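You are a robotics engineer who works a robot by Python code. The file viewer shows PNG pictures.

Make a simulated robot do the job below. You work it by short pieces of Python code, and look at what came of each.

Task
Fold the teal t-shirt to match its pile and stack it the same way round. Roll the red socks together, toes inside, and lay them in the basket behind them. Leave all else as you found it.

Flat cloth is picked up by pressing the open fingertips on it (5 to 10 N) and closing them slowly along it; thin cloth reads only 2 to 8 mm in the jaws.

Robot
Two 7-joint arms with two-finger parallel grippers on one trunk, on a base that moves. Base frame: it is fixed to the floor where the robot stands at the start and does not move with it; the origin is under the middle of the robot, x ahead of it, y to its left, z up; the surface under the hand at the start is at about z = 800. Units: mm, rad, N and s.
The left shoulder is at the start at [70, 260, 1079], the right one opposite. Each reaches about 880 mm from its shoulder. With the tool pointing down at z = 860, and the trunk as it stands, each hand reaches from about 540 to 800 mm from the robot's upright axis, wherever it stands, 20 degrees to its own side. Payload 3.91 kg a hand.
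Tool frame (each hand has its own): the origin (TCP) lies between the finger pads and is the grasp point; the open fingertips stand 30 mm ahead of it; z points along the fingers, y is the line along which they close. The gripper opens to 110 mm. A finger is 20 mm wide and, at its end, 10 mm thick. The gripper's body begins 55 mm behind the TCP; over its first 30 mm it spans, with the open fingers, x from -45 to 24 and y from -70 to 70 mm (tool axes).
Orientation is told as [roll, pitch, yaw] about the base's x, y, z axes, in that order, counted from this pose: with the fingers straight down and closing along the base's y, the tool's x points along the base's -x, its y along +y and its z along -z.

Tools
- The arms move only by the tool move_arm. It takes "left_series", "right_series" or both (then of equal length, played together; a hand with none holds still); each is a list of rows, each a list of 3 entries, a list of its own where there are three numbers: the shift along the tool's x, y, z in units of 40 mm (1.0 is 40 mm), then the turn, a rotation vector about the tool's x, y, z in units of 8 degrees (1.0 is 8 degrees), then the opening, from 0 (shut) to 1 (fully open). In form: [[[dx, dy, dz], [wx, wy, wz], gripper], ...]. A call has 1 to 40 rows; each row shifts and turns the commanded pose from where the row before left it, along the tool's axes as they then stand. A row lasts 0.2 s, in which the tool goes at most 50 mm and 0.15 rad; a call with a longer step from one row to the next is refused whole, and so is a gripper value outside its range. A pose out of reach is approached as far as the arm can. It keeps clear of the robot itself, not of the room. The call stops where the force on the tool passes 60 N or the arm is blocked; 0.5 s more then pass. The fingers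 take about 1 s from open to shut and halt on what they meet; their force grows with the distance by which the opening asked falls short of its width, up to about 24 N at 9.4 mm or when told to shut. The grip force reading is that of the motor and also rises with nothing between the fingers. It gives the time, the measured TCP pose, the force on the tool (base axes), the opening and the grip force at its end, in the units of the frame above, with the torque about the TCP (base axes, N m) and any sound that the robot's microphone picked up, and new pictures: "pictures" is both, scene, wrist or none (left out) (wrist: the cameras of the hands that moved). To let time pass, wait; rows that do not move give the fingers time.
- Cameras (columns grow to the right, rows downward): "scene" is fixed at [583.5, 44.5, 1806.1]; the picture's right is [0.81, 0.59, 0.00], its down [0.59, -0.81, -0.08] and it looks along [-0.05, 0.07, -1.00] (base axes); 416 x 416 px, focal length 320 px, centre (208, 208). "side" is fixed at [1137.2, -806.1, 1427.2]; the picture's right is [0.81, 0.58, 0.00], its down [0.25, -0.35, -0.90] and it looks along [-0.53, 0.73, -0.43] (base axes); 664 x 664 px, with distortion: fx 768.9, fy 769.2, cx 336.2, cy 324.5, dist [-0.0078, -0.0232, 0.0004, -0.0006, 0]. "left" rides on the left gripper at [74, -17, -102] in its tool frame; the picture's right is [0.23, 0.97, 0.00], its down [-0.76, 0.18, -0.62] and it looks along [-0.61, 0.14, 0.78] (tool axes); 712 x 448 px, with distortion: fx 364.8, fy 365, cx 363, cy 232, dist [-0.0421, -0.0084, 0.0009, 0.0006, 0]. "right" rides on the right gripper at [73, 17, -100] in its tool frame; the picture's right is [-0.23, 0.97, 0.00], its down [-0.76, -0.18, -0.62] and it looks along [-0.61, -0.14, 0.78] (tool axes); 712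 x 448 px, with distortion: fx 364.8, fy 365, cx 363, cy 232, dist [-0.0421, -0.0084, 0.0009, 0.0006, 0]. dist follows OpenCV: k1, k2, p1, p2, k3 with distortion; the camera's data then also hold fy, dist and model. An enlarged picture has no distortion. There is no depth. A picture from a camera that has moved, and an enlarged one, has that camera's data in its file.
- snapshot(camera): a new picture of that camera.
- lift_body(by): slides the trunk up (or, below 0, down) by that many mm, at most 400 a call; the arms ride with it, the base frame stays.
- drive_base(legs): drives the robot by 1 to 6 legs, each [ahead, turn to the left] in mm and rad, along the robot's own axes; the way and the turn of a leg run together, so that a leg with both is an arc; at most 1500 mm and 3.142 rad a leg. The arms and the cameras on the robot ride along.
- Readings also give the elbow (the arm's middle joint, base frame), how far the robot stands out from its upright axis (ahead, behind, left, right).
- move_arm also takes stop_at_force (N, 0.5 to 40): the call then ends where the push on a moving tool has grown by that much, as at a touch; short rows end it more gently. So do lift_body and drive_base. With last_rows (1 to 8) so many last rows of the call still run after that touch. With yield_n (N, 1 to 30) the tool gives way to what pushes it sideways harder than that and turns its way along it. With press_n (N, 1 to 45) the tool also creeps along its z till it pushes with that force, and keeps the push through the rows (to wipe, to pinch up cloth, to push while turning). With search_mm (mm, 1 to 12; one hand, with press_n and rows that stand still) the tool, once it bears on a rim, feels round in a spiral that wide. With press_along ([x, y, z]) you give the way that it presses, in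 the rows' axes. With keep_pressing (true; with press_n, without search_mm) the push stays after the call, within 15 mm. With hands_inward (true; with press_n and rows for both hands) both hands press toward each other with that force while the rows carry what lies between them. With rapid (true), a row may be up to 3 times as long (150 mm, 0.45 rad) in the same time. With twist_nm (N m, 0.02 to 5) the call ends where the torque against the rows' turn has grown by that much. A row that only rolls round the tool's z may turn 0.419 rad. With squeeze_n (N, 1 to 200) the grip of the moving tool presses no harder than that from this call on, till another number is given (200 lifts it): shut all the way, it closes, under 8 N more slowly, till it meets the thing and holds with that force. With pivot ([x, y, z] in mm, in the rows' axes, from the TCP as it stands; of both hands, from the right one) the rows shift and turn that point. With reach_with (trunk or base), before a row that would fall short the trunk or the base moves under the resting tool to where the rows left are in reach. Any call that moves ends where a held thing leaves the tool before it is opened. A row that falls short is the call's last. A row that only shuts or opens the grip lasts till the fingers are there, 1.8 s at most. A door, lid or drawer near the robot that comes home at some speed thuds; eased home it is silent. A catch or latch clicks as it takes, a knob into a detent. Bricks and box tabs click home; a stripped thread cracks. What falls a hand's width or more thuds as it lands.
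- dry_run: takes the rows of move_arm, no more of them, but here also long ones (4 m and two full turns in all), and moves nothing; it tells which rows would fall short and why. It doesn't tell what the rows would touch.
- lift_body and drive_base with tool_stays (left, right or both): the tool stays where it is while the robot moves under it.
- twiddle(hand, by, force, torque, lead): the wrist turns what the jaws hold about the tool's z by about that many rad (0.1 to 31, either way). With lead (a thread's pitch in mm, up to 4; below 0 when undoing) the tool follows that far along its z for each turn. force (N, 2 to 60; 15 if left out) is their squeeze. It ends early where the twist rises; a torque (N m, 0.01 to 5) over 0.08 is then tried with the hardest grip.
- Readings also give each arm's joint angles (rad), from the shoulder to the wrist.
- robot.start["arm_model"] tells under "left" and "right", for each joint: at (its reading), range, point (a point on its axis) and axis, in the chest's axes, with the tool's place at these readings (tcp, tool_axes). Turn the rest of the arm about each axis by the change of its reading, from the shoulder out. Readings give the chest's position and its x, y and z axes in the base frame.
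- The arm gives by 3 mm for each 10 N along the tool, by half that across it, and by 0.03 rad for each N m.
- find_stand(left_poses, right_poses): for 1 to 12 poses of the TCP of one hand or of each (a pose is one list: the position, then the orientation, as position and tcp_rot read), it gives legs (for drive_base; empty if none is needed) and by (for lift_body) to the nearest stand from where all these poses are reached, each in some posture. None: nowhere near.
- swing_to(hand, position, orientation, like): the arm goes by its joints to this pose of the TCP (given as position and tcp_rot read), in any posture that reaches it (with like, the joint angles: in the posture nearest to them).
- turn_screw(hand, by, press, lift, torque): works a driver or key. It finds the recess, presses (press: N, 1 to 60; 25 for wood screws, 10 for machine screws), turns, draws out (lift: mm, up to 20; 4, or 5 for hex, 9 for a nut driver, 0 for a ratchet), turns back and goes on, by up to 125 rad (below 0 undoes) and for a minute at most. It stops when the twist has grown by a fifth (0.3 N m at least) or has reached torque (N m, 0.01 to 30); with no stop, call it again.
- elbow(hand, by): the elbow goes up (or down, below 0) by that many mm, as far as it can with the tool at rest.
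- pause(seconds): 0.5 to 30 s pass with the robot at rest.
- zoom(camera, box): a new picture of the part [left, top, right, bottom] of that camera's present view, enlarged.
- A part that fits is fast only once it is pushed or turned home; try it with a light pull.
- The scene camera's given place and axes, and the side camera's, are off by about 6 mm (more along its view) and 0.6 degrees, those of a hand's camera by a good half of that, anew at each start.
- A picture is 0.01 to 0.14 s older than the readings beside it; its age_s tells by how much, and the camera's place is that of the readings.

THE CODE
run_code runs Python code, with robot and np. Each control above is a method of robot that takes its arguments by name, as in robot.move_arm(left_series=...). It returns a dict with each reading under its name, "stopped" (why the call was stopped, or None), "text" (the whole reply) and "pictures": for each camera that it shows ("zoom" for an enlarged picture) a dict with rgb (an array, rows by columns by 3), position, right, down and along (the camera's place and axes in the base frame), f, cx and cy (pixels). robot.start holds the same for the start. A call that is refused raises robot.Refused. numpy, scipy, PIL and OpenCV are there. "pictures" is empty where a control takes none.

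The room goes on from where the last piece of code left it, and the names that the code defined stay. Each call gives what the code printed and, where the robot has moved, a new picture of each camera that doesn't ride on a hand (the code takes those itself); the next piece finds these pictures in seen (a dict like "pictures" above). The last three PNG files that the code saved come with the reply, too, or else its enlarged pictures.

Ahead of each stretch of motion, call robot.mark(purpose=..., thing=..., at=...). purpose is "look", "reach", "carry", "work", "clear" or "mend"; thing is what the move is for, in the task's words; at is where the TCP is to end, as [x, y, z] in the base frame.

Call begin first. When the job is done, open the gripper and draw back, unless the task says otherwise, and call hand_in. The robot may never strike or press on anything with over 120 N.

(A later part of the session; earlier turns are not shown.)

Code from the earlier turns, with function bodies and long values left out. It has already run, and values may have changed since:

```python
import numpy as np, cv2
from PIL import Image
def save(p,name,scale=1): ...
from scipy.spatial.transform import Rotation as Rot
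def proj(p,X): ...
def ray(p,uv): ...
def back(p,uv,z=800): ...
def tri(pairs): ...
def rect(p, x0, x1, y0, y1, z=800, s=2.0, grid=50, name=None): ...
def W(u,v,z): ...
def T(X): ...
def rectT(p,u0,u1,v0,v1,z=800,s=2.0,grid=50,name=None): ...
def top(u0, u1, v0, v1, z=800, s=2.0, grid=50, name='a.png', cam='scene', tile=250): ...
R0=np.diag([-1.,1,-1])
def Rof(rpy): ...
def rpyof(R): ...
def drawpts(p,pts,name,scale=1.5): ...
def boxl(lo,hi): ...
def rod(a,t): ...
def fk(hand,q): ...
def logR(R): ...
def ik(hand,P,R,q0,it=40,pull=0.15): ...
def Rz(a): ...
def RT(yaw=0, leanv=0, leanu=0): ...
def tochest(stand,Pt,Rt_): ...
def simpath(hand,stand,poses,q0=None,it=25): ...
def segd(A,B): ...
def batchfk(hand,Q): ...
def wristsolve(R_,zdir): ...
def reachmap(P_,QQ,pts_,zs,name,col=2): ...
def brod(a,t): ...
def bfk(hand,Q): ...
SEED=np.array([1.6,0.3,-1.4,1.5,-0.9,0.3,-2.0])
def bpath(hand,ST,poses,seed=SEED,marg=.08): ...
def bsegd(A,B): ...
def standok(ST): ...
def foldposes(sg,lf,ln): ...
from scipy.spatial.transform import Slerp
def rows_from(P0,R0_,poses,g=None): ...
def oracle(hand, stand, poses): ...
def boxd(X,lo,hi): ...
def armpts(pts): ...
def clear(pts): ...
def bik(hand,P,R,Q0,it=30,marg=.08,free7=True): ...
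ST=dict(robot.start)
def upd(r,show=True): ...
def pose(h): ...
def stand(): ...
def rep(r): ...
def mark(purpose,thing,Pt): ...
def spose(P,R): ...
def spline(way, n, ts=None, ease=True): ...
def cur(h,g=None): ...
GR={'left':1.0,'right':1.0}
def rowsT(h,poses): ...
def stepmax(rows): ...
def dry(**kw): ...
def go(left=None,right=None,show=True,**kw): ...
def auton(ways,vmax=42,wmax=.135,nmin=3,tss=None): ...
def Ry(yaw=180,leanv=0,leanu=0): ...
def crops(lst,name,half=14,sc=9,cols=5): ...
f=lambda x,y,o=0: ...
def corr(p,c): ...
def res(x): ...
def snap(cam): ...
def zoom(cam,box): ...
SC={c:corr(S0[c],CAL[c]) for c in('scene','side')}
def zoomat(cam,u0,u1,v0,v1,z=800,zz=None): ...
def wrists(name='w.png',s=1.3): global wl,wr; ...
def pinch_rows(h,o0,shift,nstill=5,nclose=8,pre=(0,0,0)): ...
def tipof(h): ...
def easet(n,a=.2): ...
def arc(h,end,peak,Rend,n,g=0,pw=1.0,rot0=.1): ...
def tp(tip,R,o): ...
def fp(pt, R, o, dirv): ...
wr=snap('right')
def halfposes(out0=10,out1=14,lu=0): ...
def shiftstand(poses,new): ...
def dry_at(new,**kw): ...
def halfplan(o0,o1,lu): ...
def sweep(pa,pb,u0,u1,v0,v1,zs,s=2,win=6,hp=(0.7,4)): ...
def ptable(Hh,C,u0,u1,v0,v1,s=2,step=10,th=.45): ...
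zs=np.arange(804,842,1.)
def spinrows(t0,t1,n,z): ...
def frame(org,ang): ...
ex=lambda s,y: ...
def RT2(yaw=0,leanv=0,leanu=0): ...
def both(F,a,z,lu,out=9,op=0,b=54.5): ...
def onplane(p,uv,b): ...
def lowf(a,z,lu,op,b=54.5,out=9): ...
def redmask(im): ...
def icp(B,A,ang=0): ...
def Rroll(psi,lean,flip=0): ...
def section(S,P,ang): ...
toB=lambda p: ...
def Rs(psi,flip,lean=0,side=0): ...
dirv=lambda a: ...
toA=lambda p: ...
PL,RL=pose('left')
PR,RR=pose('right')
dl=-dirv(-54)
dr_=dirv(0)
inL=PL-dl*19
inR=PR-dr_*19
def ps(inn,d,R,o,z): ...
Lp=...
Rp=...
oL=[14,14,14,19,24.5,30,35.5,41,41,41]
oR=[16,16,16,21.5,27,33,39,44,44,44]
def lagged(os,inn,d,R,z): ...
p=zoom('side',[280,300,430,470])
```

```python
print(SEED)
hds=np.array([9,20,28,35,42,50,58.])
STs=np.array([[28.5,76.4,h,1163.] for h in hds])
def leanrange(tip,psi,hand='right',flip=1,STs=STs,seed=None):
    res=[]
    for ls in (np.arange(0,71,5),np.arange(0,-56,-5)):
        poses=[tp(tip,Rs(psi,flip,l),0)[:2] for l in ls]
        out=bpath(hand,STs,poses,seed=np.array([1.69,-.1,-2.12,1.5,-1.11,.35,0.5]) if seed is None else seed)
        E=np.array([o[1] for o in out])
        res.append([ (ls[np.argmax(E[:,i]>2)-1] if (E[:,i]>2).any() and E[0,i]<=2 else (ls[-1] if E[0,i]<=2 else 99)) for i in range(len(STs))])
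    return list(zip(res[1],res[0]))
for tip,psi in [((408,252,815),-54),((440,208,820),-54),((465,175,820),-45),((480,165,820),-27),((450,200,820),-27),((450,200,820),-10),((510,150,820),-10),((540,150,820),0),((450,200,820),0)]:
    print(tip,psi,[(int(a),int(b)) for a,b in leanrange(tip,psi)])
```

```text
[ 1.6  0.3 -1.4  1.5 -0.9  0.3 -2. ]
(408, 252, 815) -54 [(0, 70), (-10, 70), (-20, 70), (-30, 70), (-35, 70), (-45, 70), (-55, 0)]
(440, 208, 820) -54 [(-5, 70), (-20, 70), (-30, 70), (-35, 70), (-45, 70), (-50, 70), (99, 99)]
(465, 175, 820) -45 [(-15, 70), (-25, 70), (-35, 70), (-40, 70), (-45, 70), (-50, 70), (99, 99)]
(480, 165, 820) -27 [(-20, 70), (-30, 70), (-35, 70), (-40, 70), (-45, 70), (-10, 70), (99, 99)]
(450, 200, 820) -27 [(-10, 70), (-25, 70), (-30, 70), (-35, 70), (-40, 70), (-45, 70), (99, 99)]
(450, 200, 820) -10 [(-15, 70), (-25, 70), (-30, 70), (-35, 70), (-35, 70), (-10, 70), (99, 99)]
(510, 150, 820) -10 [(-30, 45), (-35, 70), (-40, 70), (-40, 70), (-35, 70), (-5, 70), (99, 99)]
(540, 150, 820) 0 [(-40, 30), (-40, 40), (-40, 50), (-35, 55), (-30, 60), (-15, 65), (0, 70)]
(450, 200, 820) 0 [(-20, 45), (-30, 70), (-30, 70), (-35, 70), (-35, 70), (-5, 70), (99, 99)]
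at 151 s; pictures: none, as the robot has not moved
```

```python
NEW=(28.5,76.4,40.,1163.3)
def Rpark(b,lean): # tool x toward bearing b, body leaning toward b
    return Rz(np.radians(b))@rod((0,1,0),np.radians(lean))@Rz(np.pi)@R0
print(np.round(Rpark(65,25),2))
parkL=tp((515,392,905),Rpark(62,24),110)
preR=tp((396,264,865),Rs(-54,1,-8),42)
parkL0=shiftstand([parkL],NEW)[0];preR0=shiftstand([preR],NEW)[0]
print(np.round(parkL0[0]),np.round(preR0[0]))
PL,RL=pose('left');PR,RR=pose('right')
wL=[cur('left'),(PL+[0,0,35],RL,GR['left']),parkL0]
wR=[cur('right'),(PR+[-3,-2,35],RR,GR['right']),((PR+preR0[0])/2+[0,0,45],Slerp([0,1],Rot.from_matrix([RR,preR0[1]]))(.5).as_matrix(),GR['right']),preR0]
Lq,Rq=auton([wL,wR]);print(len(Lq))
dry(left=Lq,right=Rq)
for tip,psi,l0,l1 in [((408,252,815),-54,-30,62),((440,208,820),-54,-40,62),((465,175,822),-40,-40,62),((480,165,822),-20,-40,62),((500,160,825),-5,-35,62)]:
    seq=[tp(np.array(tip)+[0,0,60],Rs(psi,1,0),40)]+[tp(tip,Rs(psi,1,l),40) for l in (0,l0+10,l0,0,30,50,l1)]
    r=robot.dry_run(right_series=rowsT('right',Rq+shiftstand(seq,NEW)));print(tip,psi,r['text'][:400])
```

```text
[[ 0.38  0.91 -0.18]
 [ 0.82 -0.42 -0.38]
 [-0.42  0.   -0.91]]
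[618. 104. 932.] [440.  53. 895.]
16
dry: left hand would fall short: row 16 (row 16: joint 2, 3 at its end (1 is at the shoulder); short by 7.0 mm and 0.0 rad; the last pose is in reach with the trunk moved by -250.0 mm; with reach_with the robot looks for a place from which the rows are in reach)
(408, 252, 815) -54 right hand would fall short: row 20 (row 20: the arm would meet the other arm; short by 3.0 mm and 0.087 rad; another posture of the arm reaches the last pose; with reach_with the robot looks for a place from which the rows are in reach)
(440, 208, 820) -54 every row is in reach
(465, 175, 822) -40 every row is in reach
(480, 165, 822) -20 every row is in reach
(500, 160, 825) -5 every row is in reach
at 151 s; pictures: scene, side
```

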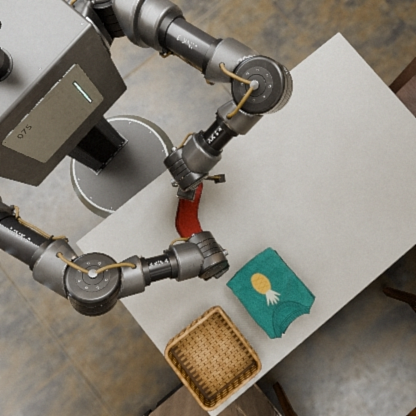

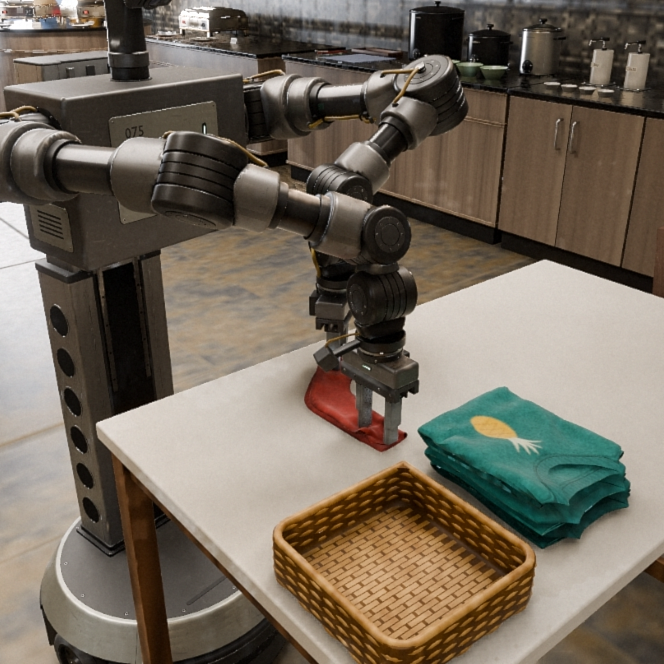

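```python
def camview(hand,P,R,X):
    c=np.array([74,-17,-102.]) if hand=='left' else np.array([73,17,-100.])
    A=np.array([[.23,.97,0],[-.76,.18,-.62],[-.61,.14,.78]]) if hand=='left' else np.array([[-.23,.97,0],[-.76,-.18,-.62],[-.61,-.14,.78]])
    C=P+R@c;d=A@(R.T@(np.array(X,float)-C));return np.round([363+365*d[0]/d[2],232+365*d[1]/d[2]]),np.round(C)
for tip,b,l in [((515,420,905),66,20),((510,430,910),70,22),((505,425,900),70,24),((520,410,905),62,18),((500,440,915),72,24)]:
    pk=tp(tip,Rpark(b,l),110);pk0=shiftstand([pk],NEW)[0]
    Lq,Rq=auton([[cur('left'),(PL+[0,0,35],RL,GR['left']),pk0],wR])
    r=robot.dry_run(left_series=rowsT('left',Lq),right_series=rowsT('right',Rq))
    print(tip,b,l,[camview('left',pk[0],pk[1],X)[0] for X in [(408,252,812),(440,208,815),(490,160,820)]],camview('left',pk[0],pk[1],(0,0,0))[1],r['text'][:120])
print(camview('left',pk[0],pk[1],pk[0]+pk[1]@[0,55,30]),camview('left',pk[0],pk[1],pk[0]+pk[1]@[0,-55,30]))
```

```text
(515, 420, 905) 66 20 [array([298., 225.]), array([340., 248.]), array([392., 272.])] [ 546.  532. 1004.] every row is in reach
(510, 430, 910) 70 22 [array([294., 215.]), array([334., 239.]), array([383., 263.])] [ 534.  547. 1005.] every row is in reach
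(505, 425, 900) 70 24 [array([297., 213.]), array([337., 237.]), array([387., 261.])] [531. 545. 990.] every row is in reach
(520, 410, 905) 62 18 [array([302., 230.]), array([346., 253.]), array([401., 276.])] [ 557.  516. 1008.] left hand would fall short: row 16 (row 16: joint 2, 3 at its end (1 is at the shoulder); short by 5.0 mm and 0.0 rad; t
(500, 440, 915) 72 24 [array([302., 206.]), array([339., 230.]), array([385., 255.])] [ 521.  561. 1005.] every row is in reach
(array([485., 203.]), array([ 521.,  561., 1005.])) (array([225., 149.]), array([ 521.,  561., 1005.]))
at 151 s; pictures: scene, side
```

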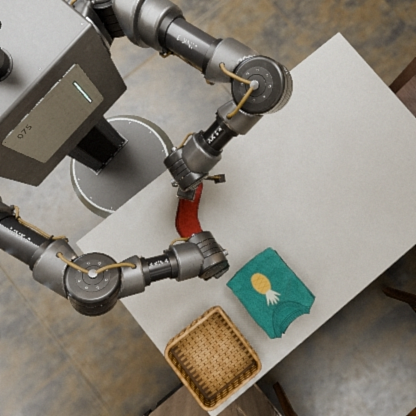

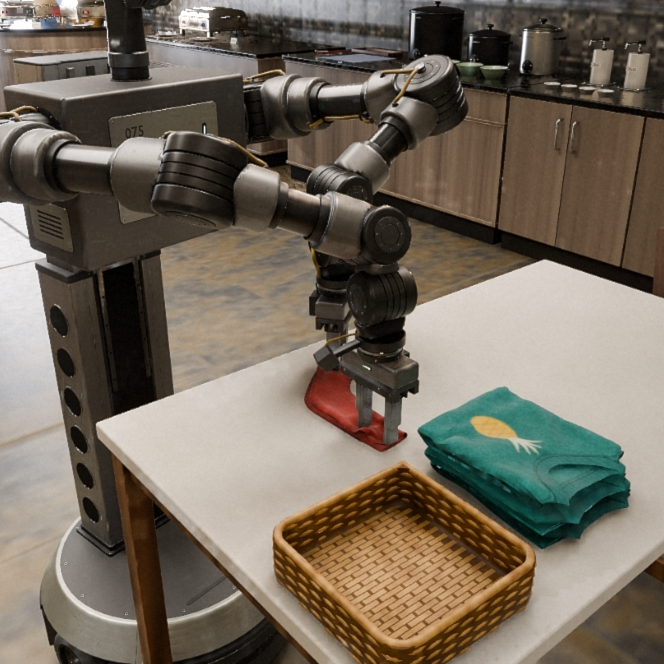

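```python
parkL=tp((505,428,900),Rpark(70,24),110);parkL0=shiftstand([parkL],NEW)[0]
sl=lambda A,B,t:Slerp([0,1],Rot.from_matrix([A,B]))(t).as_matrix()
wL=[cur('left'),(PL+[0,0,30],RL,GR['left']),(np.array([505,265,915.]),sl(RL,parkL0[1],.45),.7),parkL0]
wR=[cur('right'),(PR+[-2,-3,30],RR,GR['right']),(np.array([545,40,900.]),sl(RR,preR0[1],.5),GR['right']),preR0]
Lq,Rq=auton([wL,wR],tss=[[0,.14,.55,1],[0,.14,.55,1]],wmax=.14)
def hpts(h,P,R): 
    c=[74,-17,-102.] if h=='left' else [73,17,-100.]
    return np.array([P+R@np.array(x,float) for x in [c,(0,60,-70),(0,-60,-70),(0,0,-140),(0,0,-220),(0,50,20),(0,-50,20)]])
print(len(Lq),[int(np.linalg.norm(hpts('left',*a[:2])[:,None]-hpts('right',*b[:2])[None],axis=2).min()) for a,b in zip(Lq,Rq)])
r=dry(left=Lq,right=Rq)
if 'every row' in r['text']:
    mark('reach','red socks: the toes',(393,268,895))
    go(left=Lq,right=Rq)
    upd(robot.drive_base(legs=[[0,float(np.radians(40-stand()[2]))]]))
    wrists();top(330,700,60,340,806,2.5,50,'a.png')
```

```text
18 [117, 117, 117, 117, 120, 133, 157, 161, 150, 138, 128, 124, 121, 135, 146, 155, 165, 165]
dry: every row is in reach
t 154.7 stopped None stand [  28.5   76.4    9.1 1163.2]
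  left [627.8 142.2 927.3] z [-0.31 -0.26 -0.92] x [ 0.71  0.58 -0.4 ] open 109.9 grip 0.0 F [ 1.  -0.3 -0.4] q [ 1.75 -0.34 -2.53  0.6  -0.84  1.32  0.23]
  right [441.2  52.7 893. ] z [ 0.02 -0.14 -0.99] x [1.   0.09 0.  ] open 41.2 grip 0.1 F [ 0.4  0.1 -0.1] q [ 1.97  0.02 -2.13  2.08 -1.04  0.17  0.46]
  * left joints allow a turn about the tool's z of [3.491, -2.793]
  * right joints allow a turn about the tool's z of [2.443, -3.491]
  * stops so far 1
t 156.8 stopped None stand [  25.3   69.8   40.2 1163.2]
  left [508.9 440.9 926.8] z [-0.14 -0.39 -0.91] x [ 0.31  0.86 -0.41] open 109.9 grip 0.0 F [ 1.1 -0.   0. ] q [ 1.75 -0.34 -2.54  0.59 -0.83  1.33  0.23]
  right [394.4 268.2 893.2] z [ 0.09 -0.11 -0.99] x [0.81 0.59 0.  ] open 41.2 grip 0.0 F [ 0.6  0.2 -0.2] q [ 1.97  0.02 -2.13  2.08 -1.04  0.17  0.46]
  * stops so far 1
at 157 s; pictures: scene, side, w.png, a.png
```

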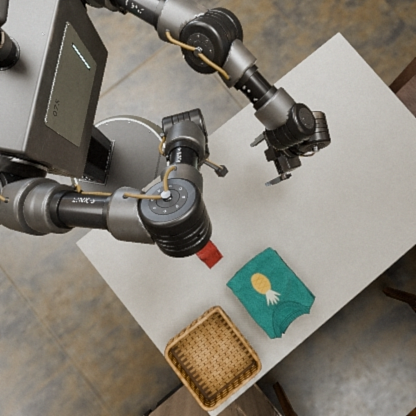

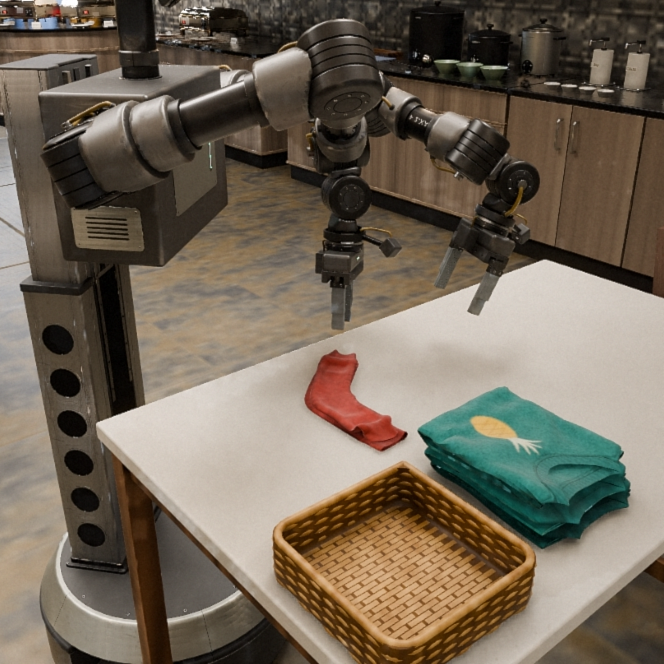

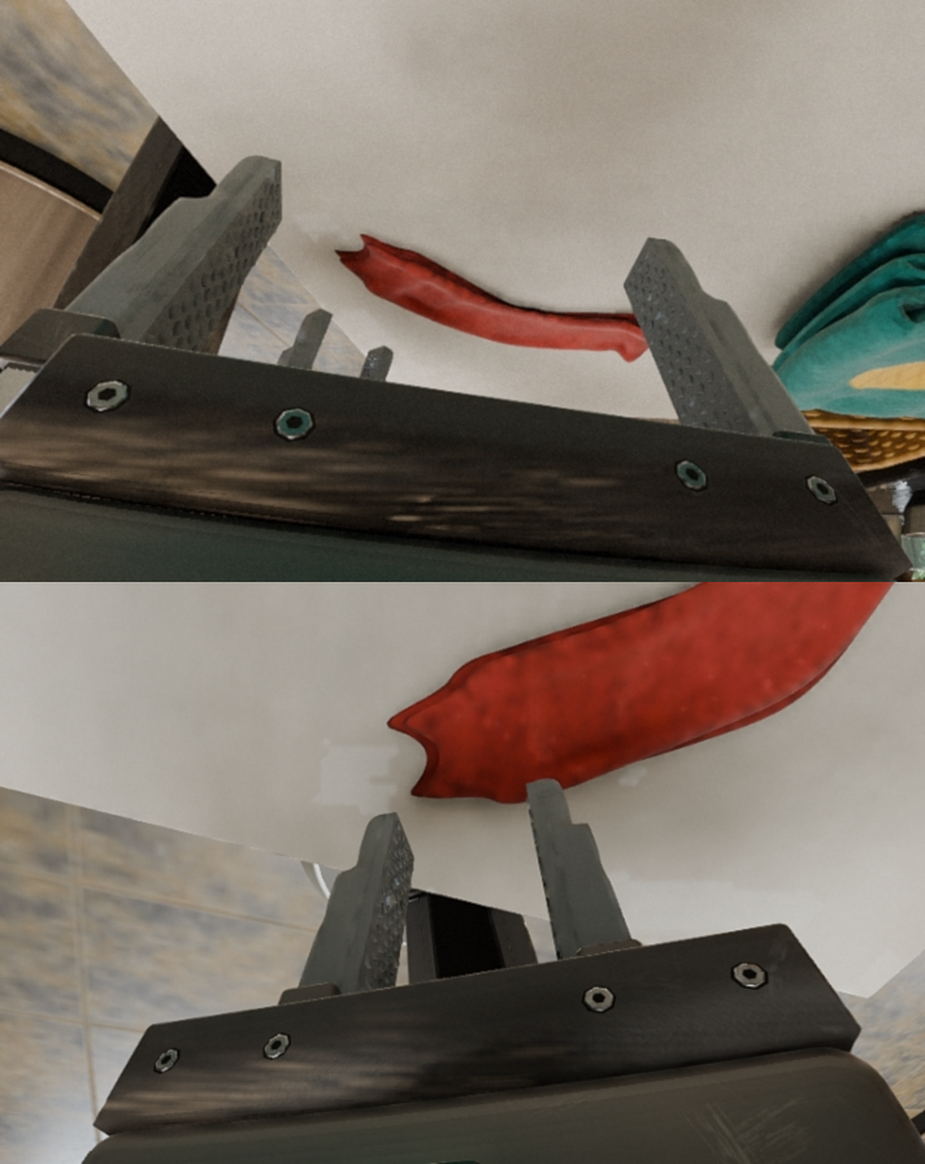

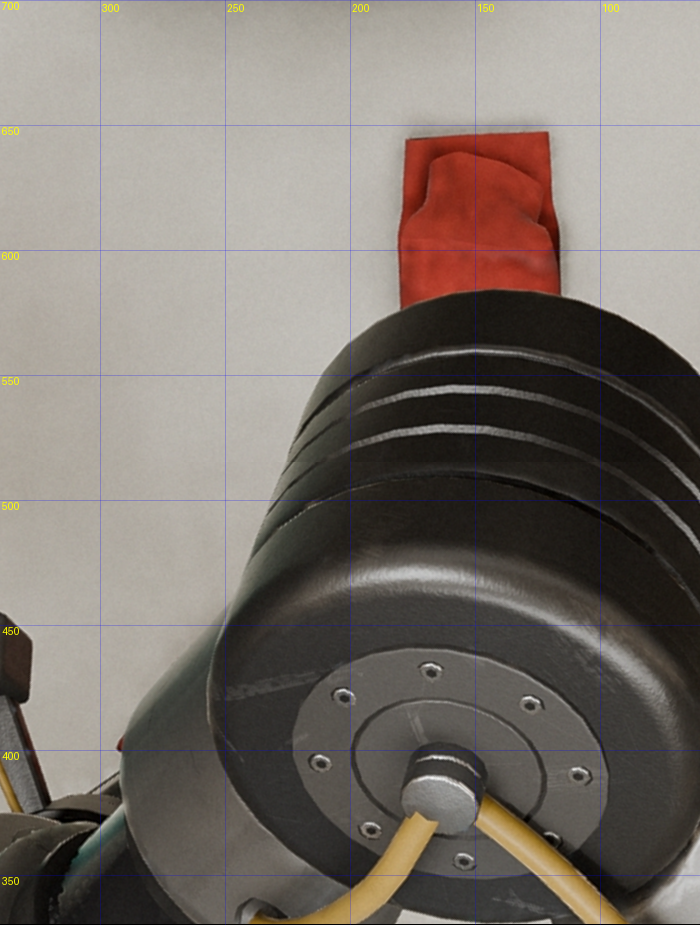

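```python
rectT(wr,350,520,130,320,804,4,20,'a.png')
def views(X,hw=55,name='b.png'):
    global zl,zr,zs
    ims=[]
    out=[]
    for cam,rot in(('left',1),('right',1),('side',0)):
        p=SC[cam] if cam in SC else snap(cam)
        c=proj(p,W(*X));d=np.linalg.norm(W(*X)-p['position']);r=hw/d*p['f']
        h,w=p['rgb'].shape[:2]
        r=min(r,h/2-1);c=np.clip(c,[r,r],[w-r,h-r])
        z=zoom(cam,[c[0]-r,c[1]-r,c[0]+r,c[1]+r]);out.append(z)
        im=Image.fromarray(z['rgb']).resize((600,600),Image.LANCZOS)
        im=im.point(lambda x:int(255*(x/255)**.75))
        ims.append(np.array(im.rotate(180) if rot else im))
    zl,zr,zs=out
    Image.fromarray(np.hstack(ims)).save(name)
views((410,250,810))
```

```text
at 157 s; pictures: a.png, b.png
```

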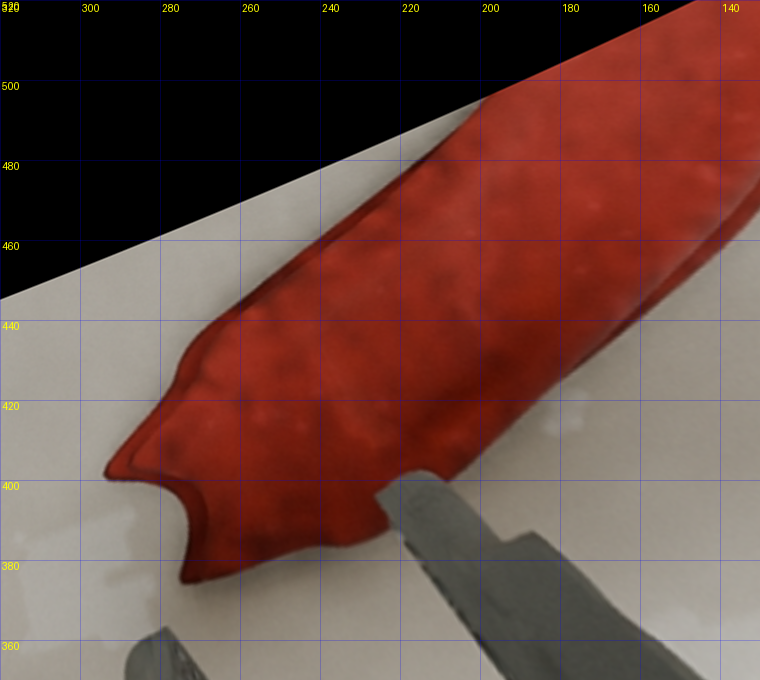

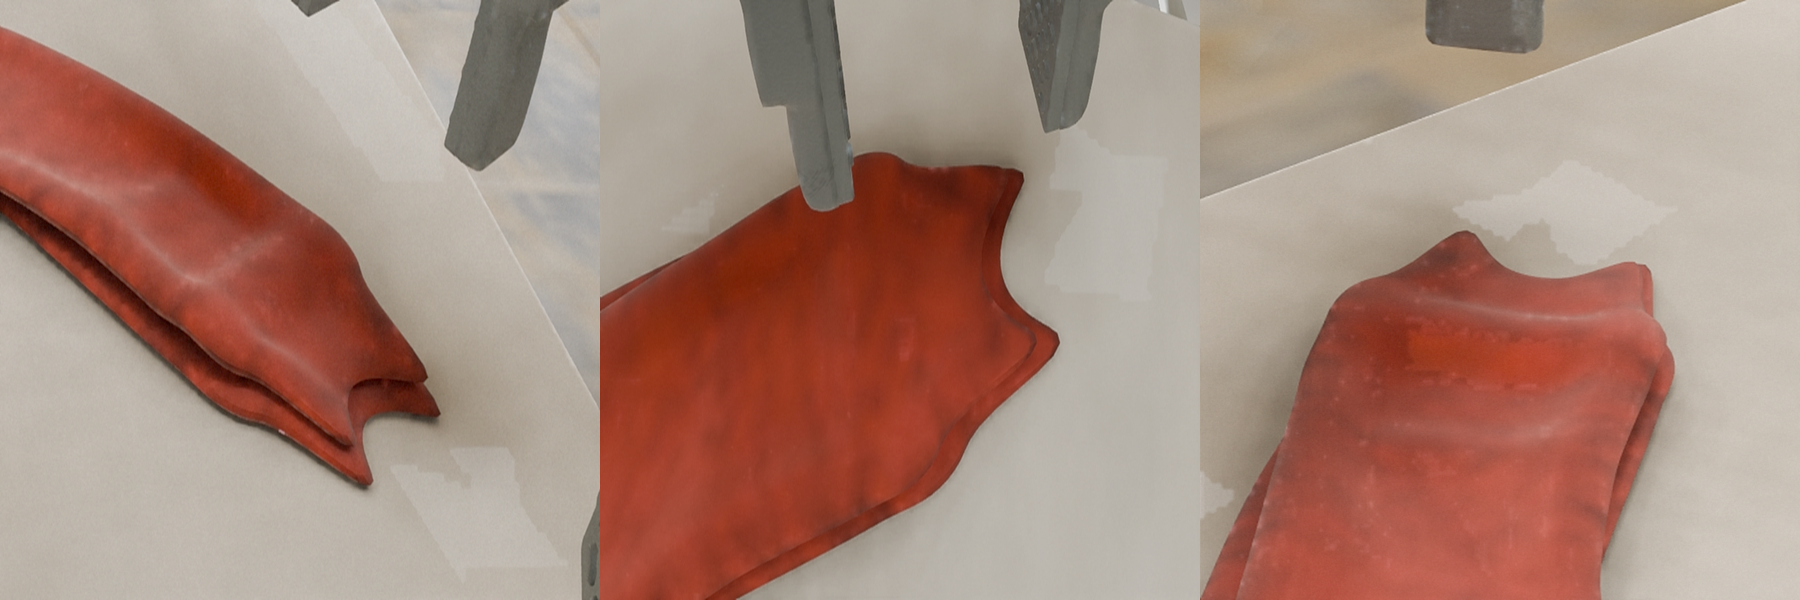

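```python
N0=np.array([392.5,273.5,0]);PS=-53;d=dirv(PS)
def S(s,z): p=N0+d*s;p[2]=z;return p
R1=Rs(PS,1,-4)
mark('reach','red socks: the toes',S(9,834))
end=fp(S(30,806.5),R1,42,d)
Rq=auton([[cur('right'),fp(S(30,828),R1,42,d),end]],vmax=18)[0];print(len(Rq))
go(right=Rq)
views((405,256,810))
```

```text
4
t 158.1 stopped None stand [  25.3   69.8   40.2 1163.2]
  left [508.8 440.9 927. ] z [-0.14 -0.39 -0.91] x [ 0.31  0.86 -0.41] open 109.9 grip 0.1 F [1.  0.1 0.4] q [ 1.75 -0.34 -2.54  0.59 -0.83  1.33  0.23]
  right [396.7 267.8 834.7] z [ 0.04 -0.05 -1.  ] x [0.8 0.6 0. ] open 41.2 grip 0.1 F [ 0.5  0.5 -0.1] q [ 1.83  0.06 -2.19  2.05 -0.99 -0.    0.39]
  * right joints allow a turn about the tool's z of [2.618, -3.491]
  * stops so far 1
at 158 s; pictures: scene, side, b.png
```

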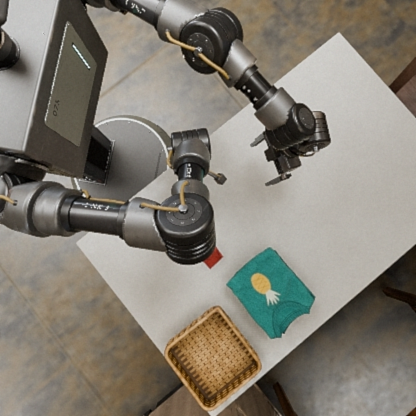

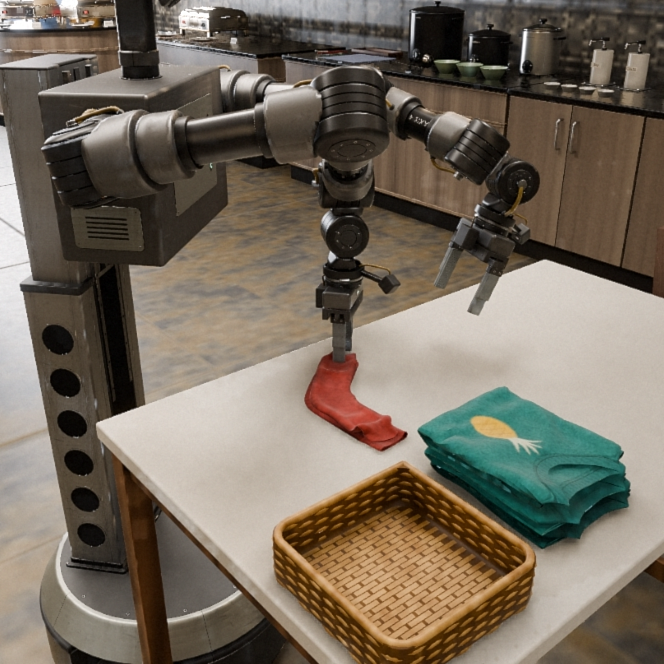

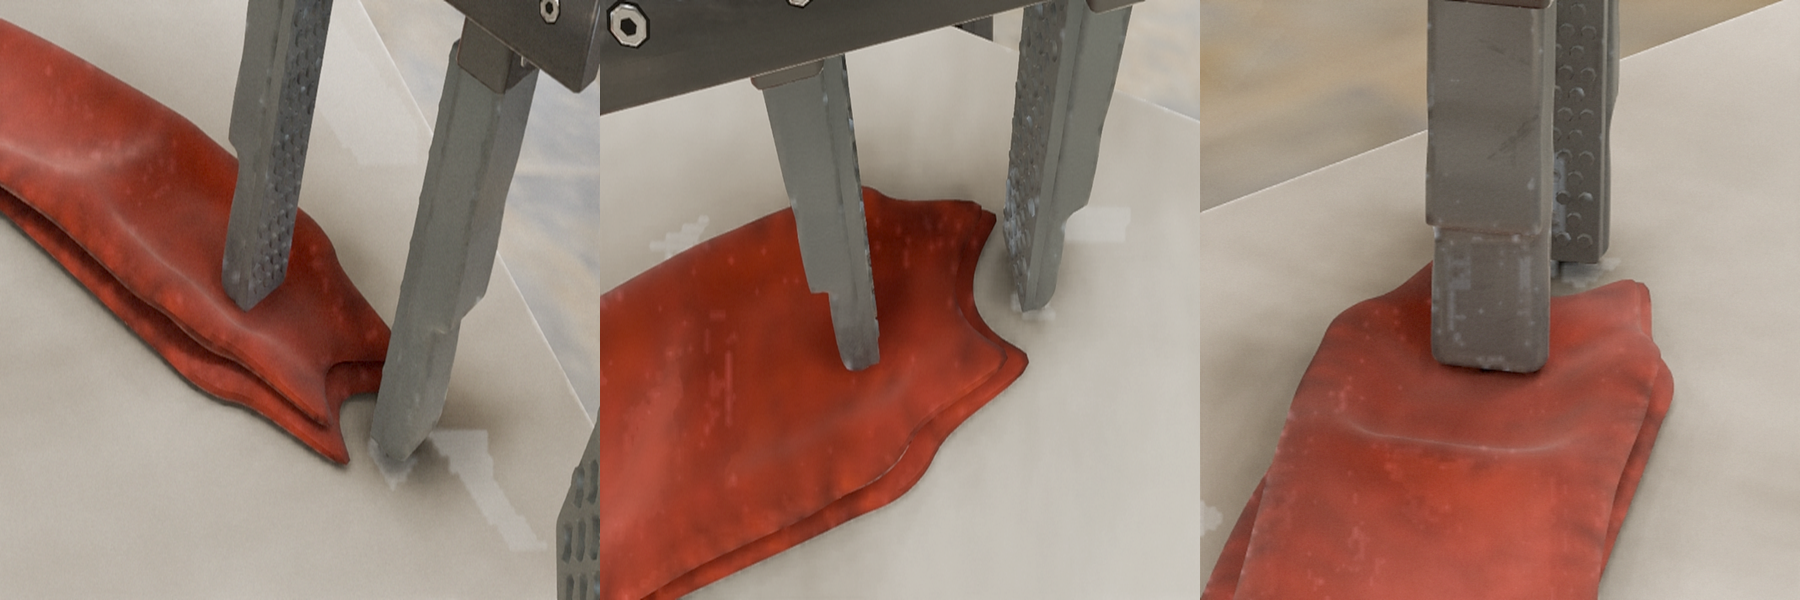

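```python
mark('work','red socks: pinch the toes',S(26,833))
go(right=pinch_rows('right',41.2,d*20.0,nstill=4,nclose=7,pre=(0,0,-1.5)),press_n=5)
views((410,250,812))
```

```text
t 161.3 stopped None stand [  25.2   69.8   40.2 1163.1]
  left [508.5 441.  926.9] z [-0.14 -0.39 -0.91] x [ 0.31  0.86 -0.41] open 109.9 grip 0.1 F [1.1 0.3 0.2] q [ 1.75 -0.34 -2.54  0.59 -0.83  1.33  0.23]
  right [408.  252.2 833.3] z [ 0.04 -0.06 -1.  ] x [0.8 0.6 0. ] open 4.0 grip 19.1 F [-0.4  1.   2.6] q [ 1.83  0.1  -2.2   2.08 -0.99 -0.02  0.36]
  * right joints allow a turn about the tool's z of [2.618, -3.316]
  * stops so far 1
at 161 s; pictures: scene, side, b.png
```

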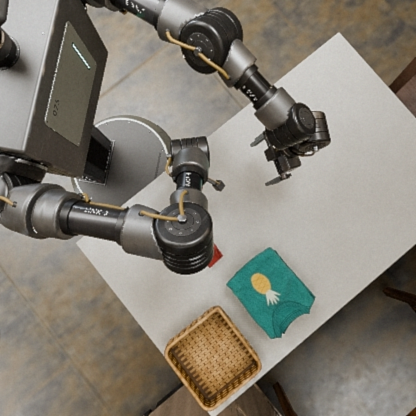

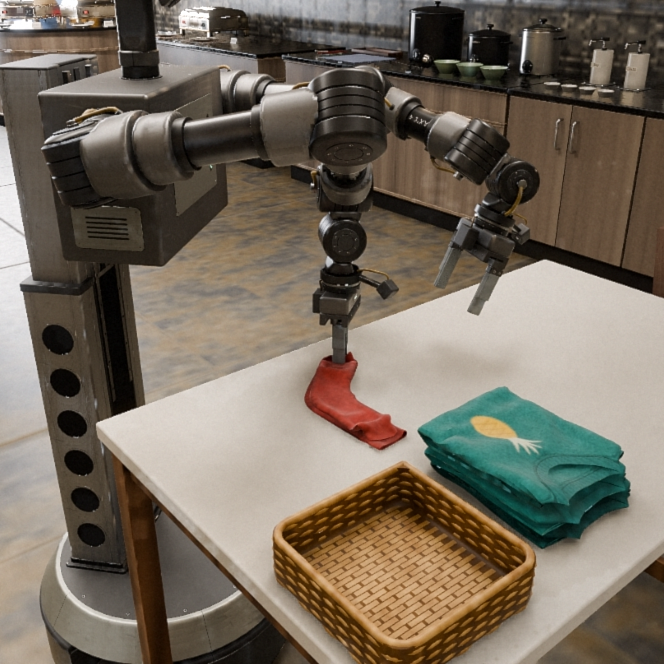

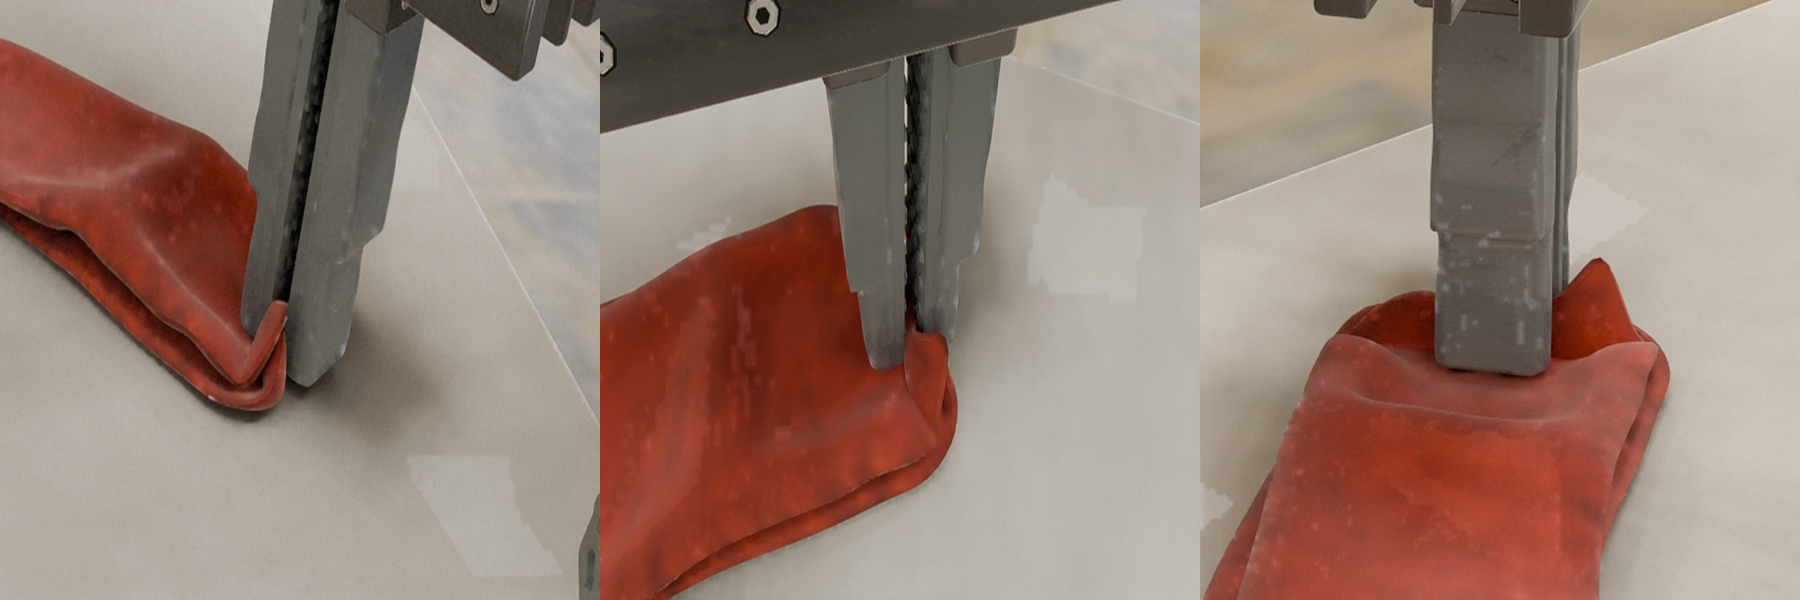

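```python
def tipover(endtip,psi0,psi1,l0,l1,peak,n,g=0,hand='right',side=0):
    t0=tipof(hand);endtip=np.array(endtip,float);out=[]
    for t in easet(n,.15):
        f=(1-np.cos(np.pi*t))/2
        tip=t0+(endtip-t0)*f
        tip[2]=t0[2]+(endtip[2]-t0[2])*min(1,t*1.0)+(peak-(t0[2]+endtip[2])/2)*np.sin(np.pi*t**.8)
        R=Rs(psi0+(psi1-psi0)*t,1,l0+(l1-l0)*t,side*t);out.append((tip-30*R[:,2],R,g))
    return out
print(np.round(tipof('right'),1),(tipof('right')-N0)[:2]@d[:2])
Rq=tipover(S(47,824),PS,PS,-4,55,830,10)
print([np.round([(p[0]+30*p[1][:,2]-N0)[:2]@d[:2],(p[0]+30*p[1][:,2])[2]]).tolist() for p in Rq],stepmax(rowsT('right',Rq)))
if 'every row' in dry(right=Rq)['text']:
    mark('work','red socks: roll from the toes',Rq[-1][0])
    go(right=Rq);views((420,238,815))
```

```text
[409.3 250.5 803.4] 28.533809709572584
[[29.0, 809.0], [30.0, 818.0], [32.0, 824.0], [35.0, 828.0], [38.0, 830.0], [41.0, 830.0], [44.0, 829.0], [46.0, 827.0], [47.0, 825.0], [47.0, 824.0]] (np.float64(9.5), np.float64(0.115))
dry: every row is in reach
t 163.6 stopped None stand [  25.3   69.8   40.2 1162.3]
  left [509.1 440.9 926.9] z [-0.14 -0.39 -0.91] x [ 0.31  0.86 -0.41] open 109.9 grip 0.1 F [ 1.4 -0.1  0. ] q [ 1.75 -0.34 -2.54  0.6  -0.84  1.33  0.23]
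  right [436.4 216.  839.1] z [-0.49  0.65 -0.58] x [0.8 0.6 0. ] open 3.3 grip 18.7 F [ 0.2 -0.  -0.1] q [ 1.46  0.96 -2.12  2.13 -0.19  0.1  -0.56]
  * right joints allow a turn about the tool's z of [3.491, -2.443]
  * stops so far 1
at 164 s; pictures: scene, side, b.png
```

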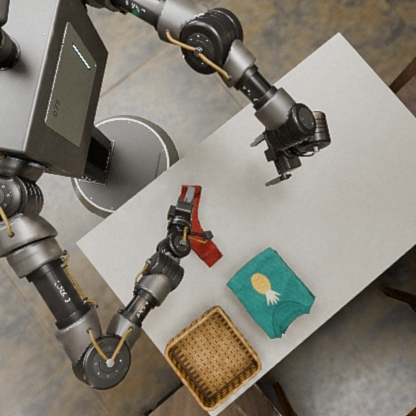

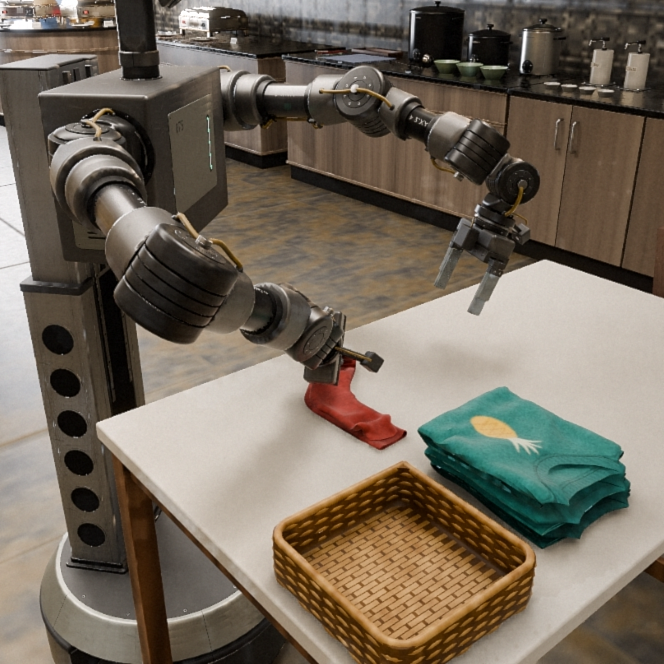

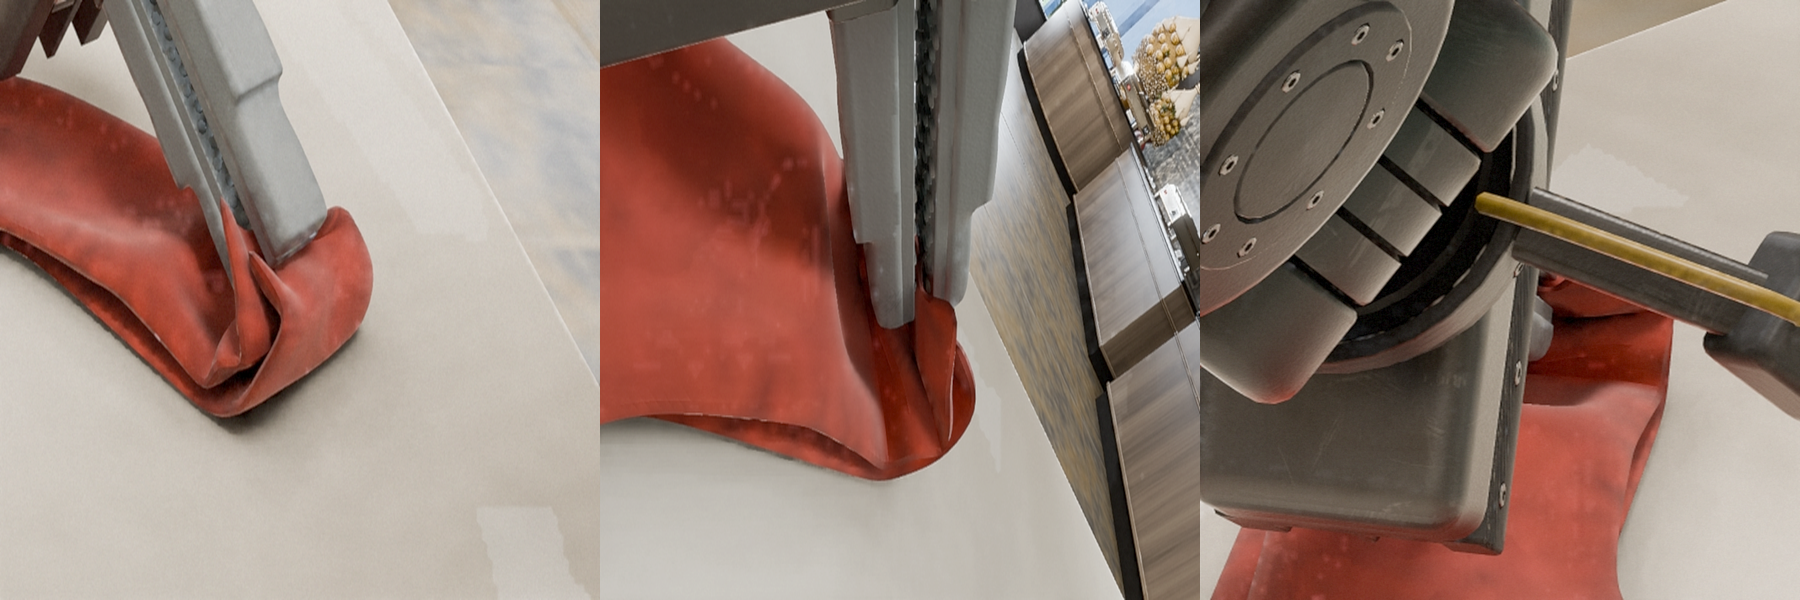

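```python
print(T(ST['right_elbow']) if 'right_elbow' in ST else [k for k in ST])
R55=Rs(PS,1,55)
def release(tip,R,o0,o1,back_=34,up=3,nopen=3):
    # open with the lower finger still, then slide out along the fingers
    y=R[:,1]*np.sign(R[2,1]);out=[]
    for i in range(1,nopen+1):
        o=o0+(o1-o0)*min(1,i/(nopen-1));f=i/nopen
        out.append(tp(tip+y*(o1-o0)/2*f,R,o))
    t=tip+y*(o1-o0)/2
    for f in(.2,.55,1): out.append(tp(t-R[:,2]*back_*f+[0,0,up*f],R,o1))
    return out
a=[tp(S(52,824),R55,0),tp(S(57,823.5),R55,0)]
b=release(S(57,823.5),R55,3.3,16)
hov=fp(S(76,858),Rs(PS,1,-8),54,d)
mid=tp(S(85,866),Rs(PS,1,28),30)
c=auton([[b[-1],mid,hov]],wmax=.145)[0]
Rq=a+b+c;print(len(Rq),stepmax(rowsT('right',Rq)))
if 'every row' in dry(right=Rq)['text']:
    mark('work','red socks: roll from the toes',hov[0])
    go(right=Rq);views((428,226,815));wr=snap('right');rectT(wr,370,540,110,300,806,4,20,'a.png')
```

```text
[ 617.15700116 -152.21772538 1119.        ]
17 (np.float64(16.2), np.float64(0.143))
dry: every row is in reach
t 167.7 stopped None stand [  25.2   69.8   40.2 1162.9]
  left [508.7 441.2 926.8] z [-0.14 -0.39 -0.91] x [ 0.31  0.86 -0.41] open 109.9 grip 0.0 F [ 1.2  0.1 -0.2] q [ 1.75 -0.34 -2.54  0.59 -0.84  1.33  0.23]
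  right [419.9 237.3 884. ] z [ 0.08 -0.11 -0.99] x [ 0.8  0.6 -0. ] open 55.1 grip 0.1 F [ 0.3  0.4 -0.2] q [ 1.94  0.14 -2.15  2.15 -1.06  0.1   0.4 ]
  * right joints allow a turn about the tool's z of [2.618, -3.316]
  * stops so far 1
at 168 s; pictures: scene, side, b.png, a.png
```

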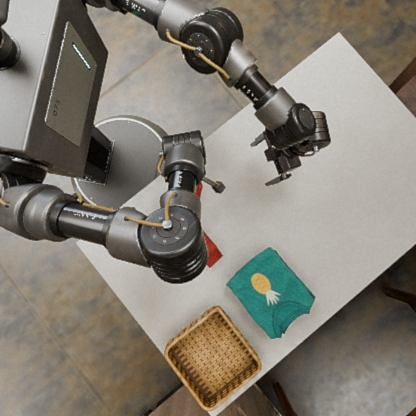

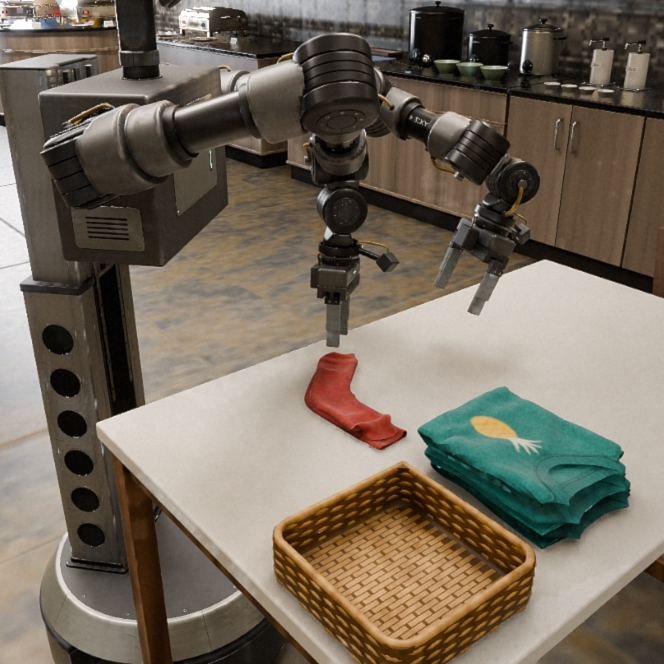

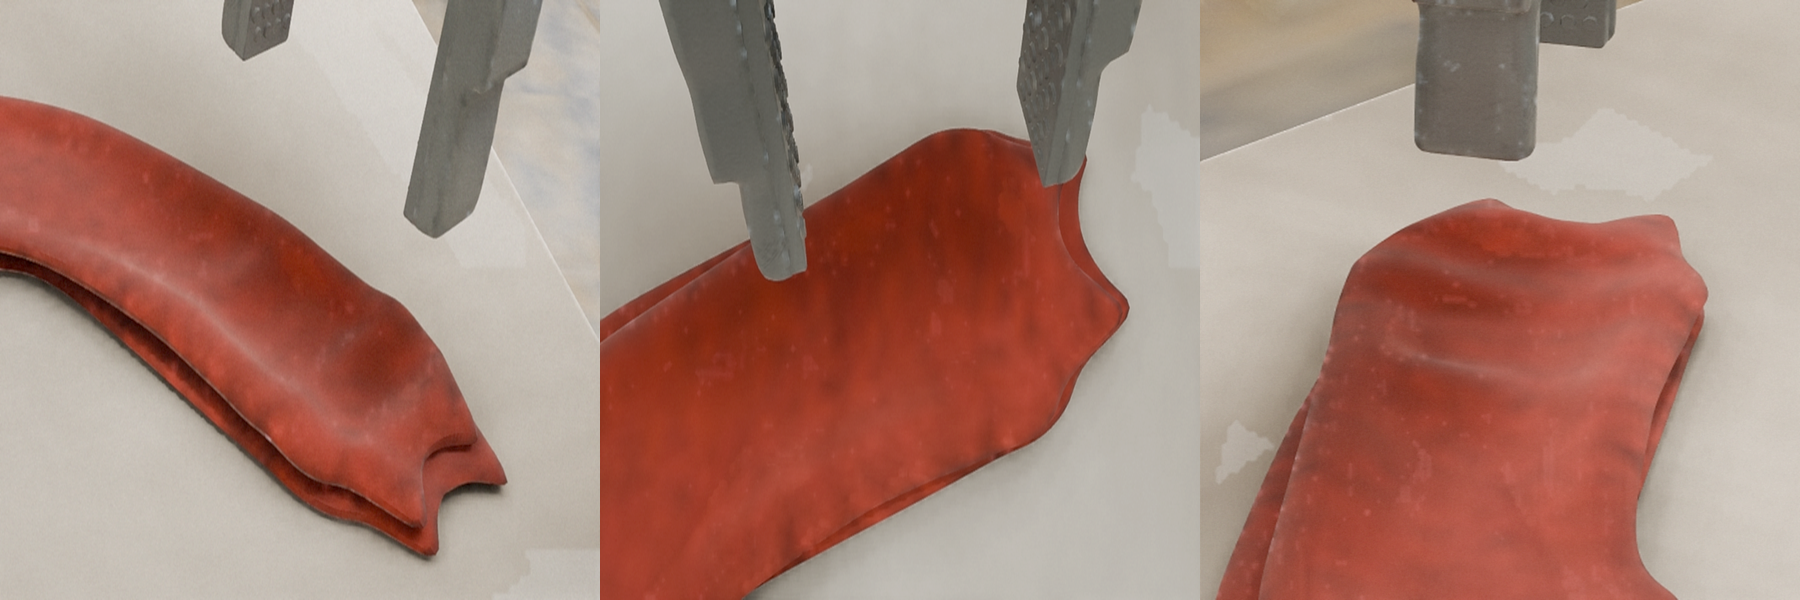

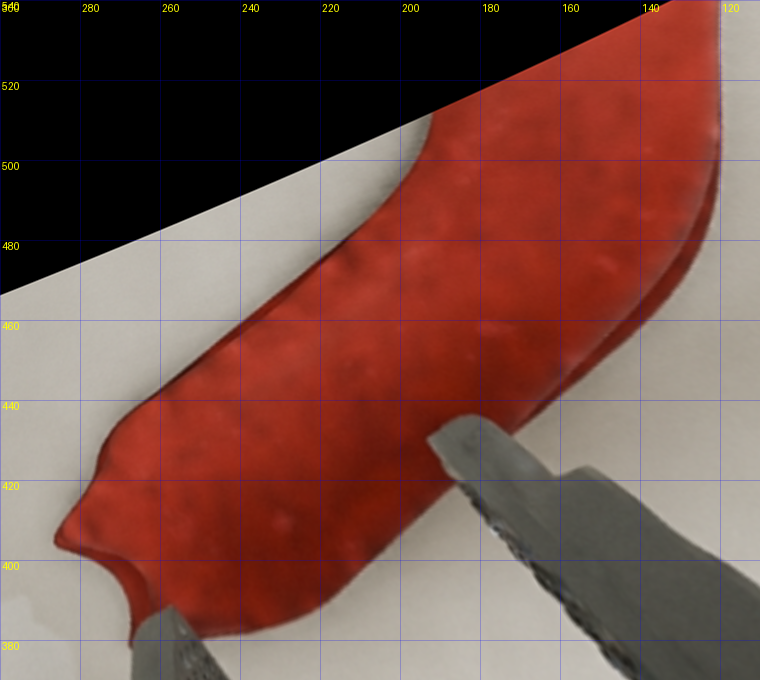

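```python
N0=np.array([395.5,269,0])
mark('mend','red socks: the toes',S(9,834))
R1=Rs(PS,1,-4)
Rq=auton([[cur('right'),fp(S(34,832),R1,46,d),fp(S(32,806),R1,45,d)]],vmax=20)[0];print(len(Rq))
go(right=Rq,show=False)
o=ST['right_opening'];print(o)
go(right=pinch_rows('right',o,d*(o/2-1),nstill=3,nclose=7,pre=(0,0,-1.2)),press_n=5)
views((412,247,812))
```

```text
4
43.9
t 171.8 stopped None stand [  25.3   69.8   40.2 1161.1]
  left [508.5 441.  927. ] z [-0.14 -0.39 -0.91] x [ 0.31  0.86 -0.41] open 109.9 grip 0.1 F [1.2 0.3 0.1] q [ 1.75 -0.34 -2.54  0.6  -0.84  1.33  0.23]
  right [412.2 246.3 833.1] z [ 0.05 -0.06 -1.  ] x [0.8 0.6 0. ] open 4.0 grip 23.9 F [-0.1  1.8  5. ] q [ 1.83  0.13 -2.2   2.1  -1.   -0.03  0.36]
  * right joints allow a turn about the tool's z of [2.618, -3.316]
  * stops so far 1
at 172 s; pictures: scene, side, b.png
```

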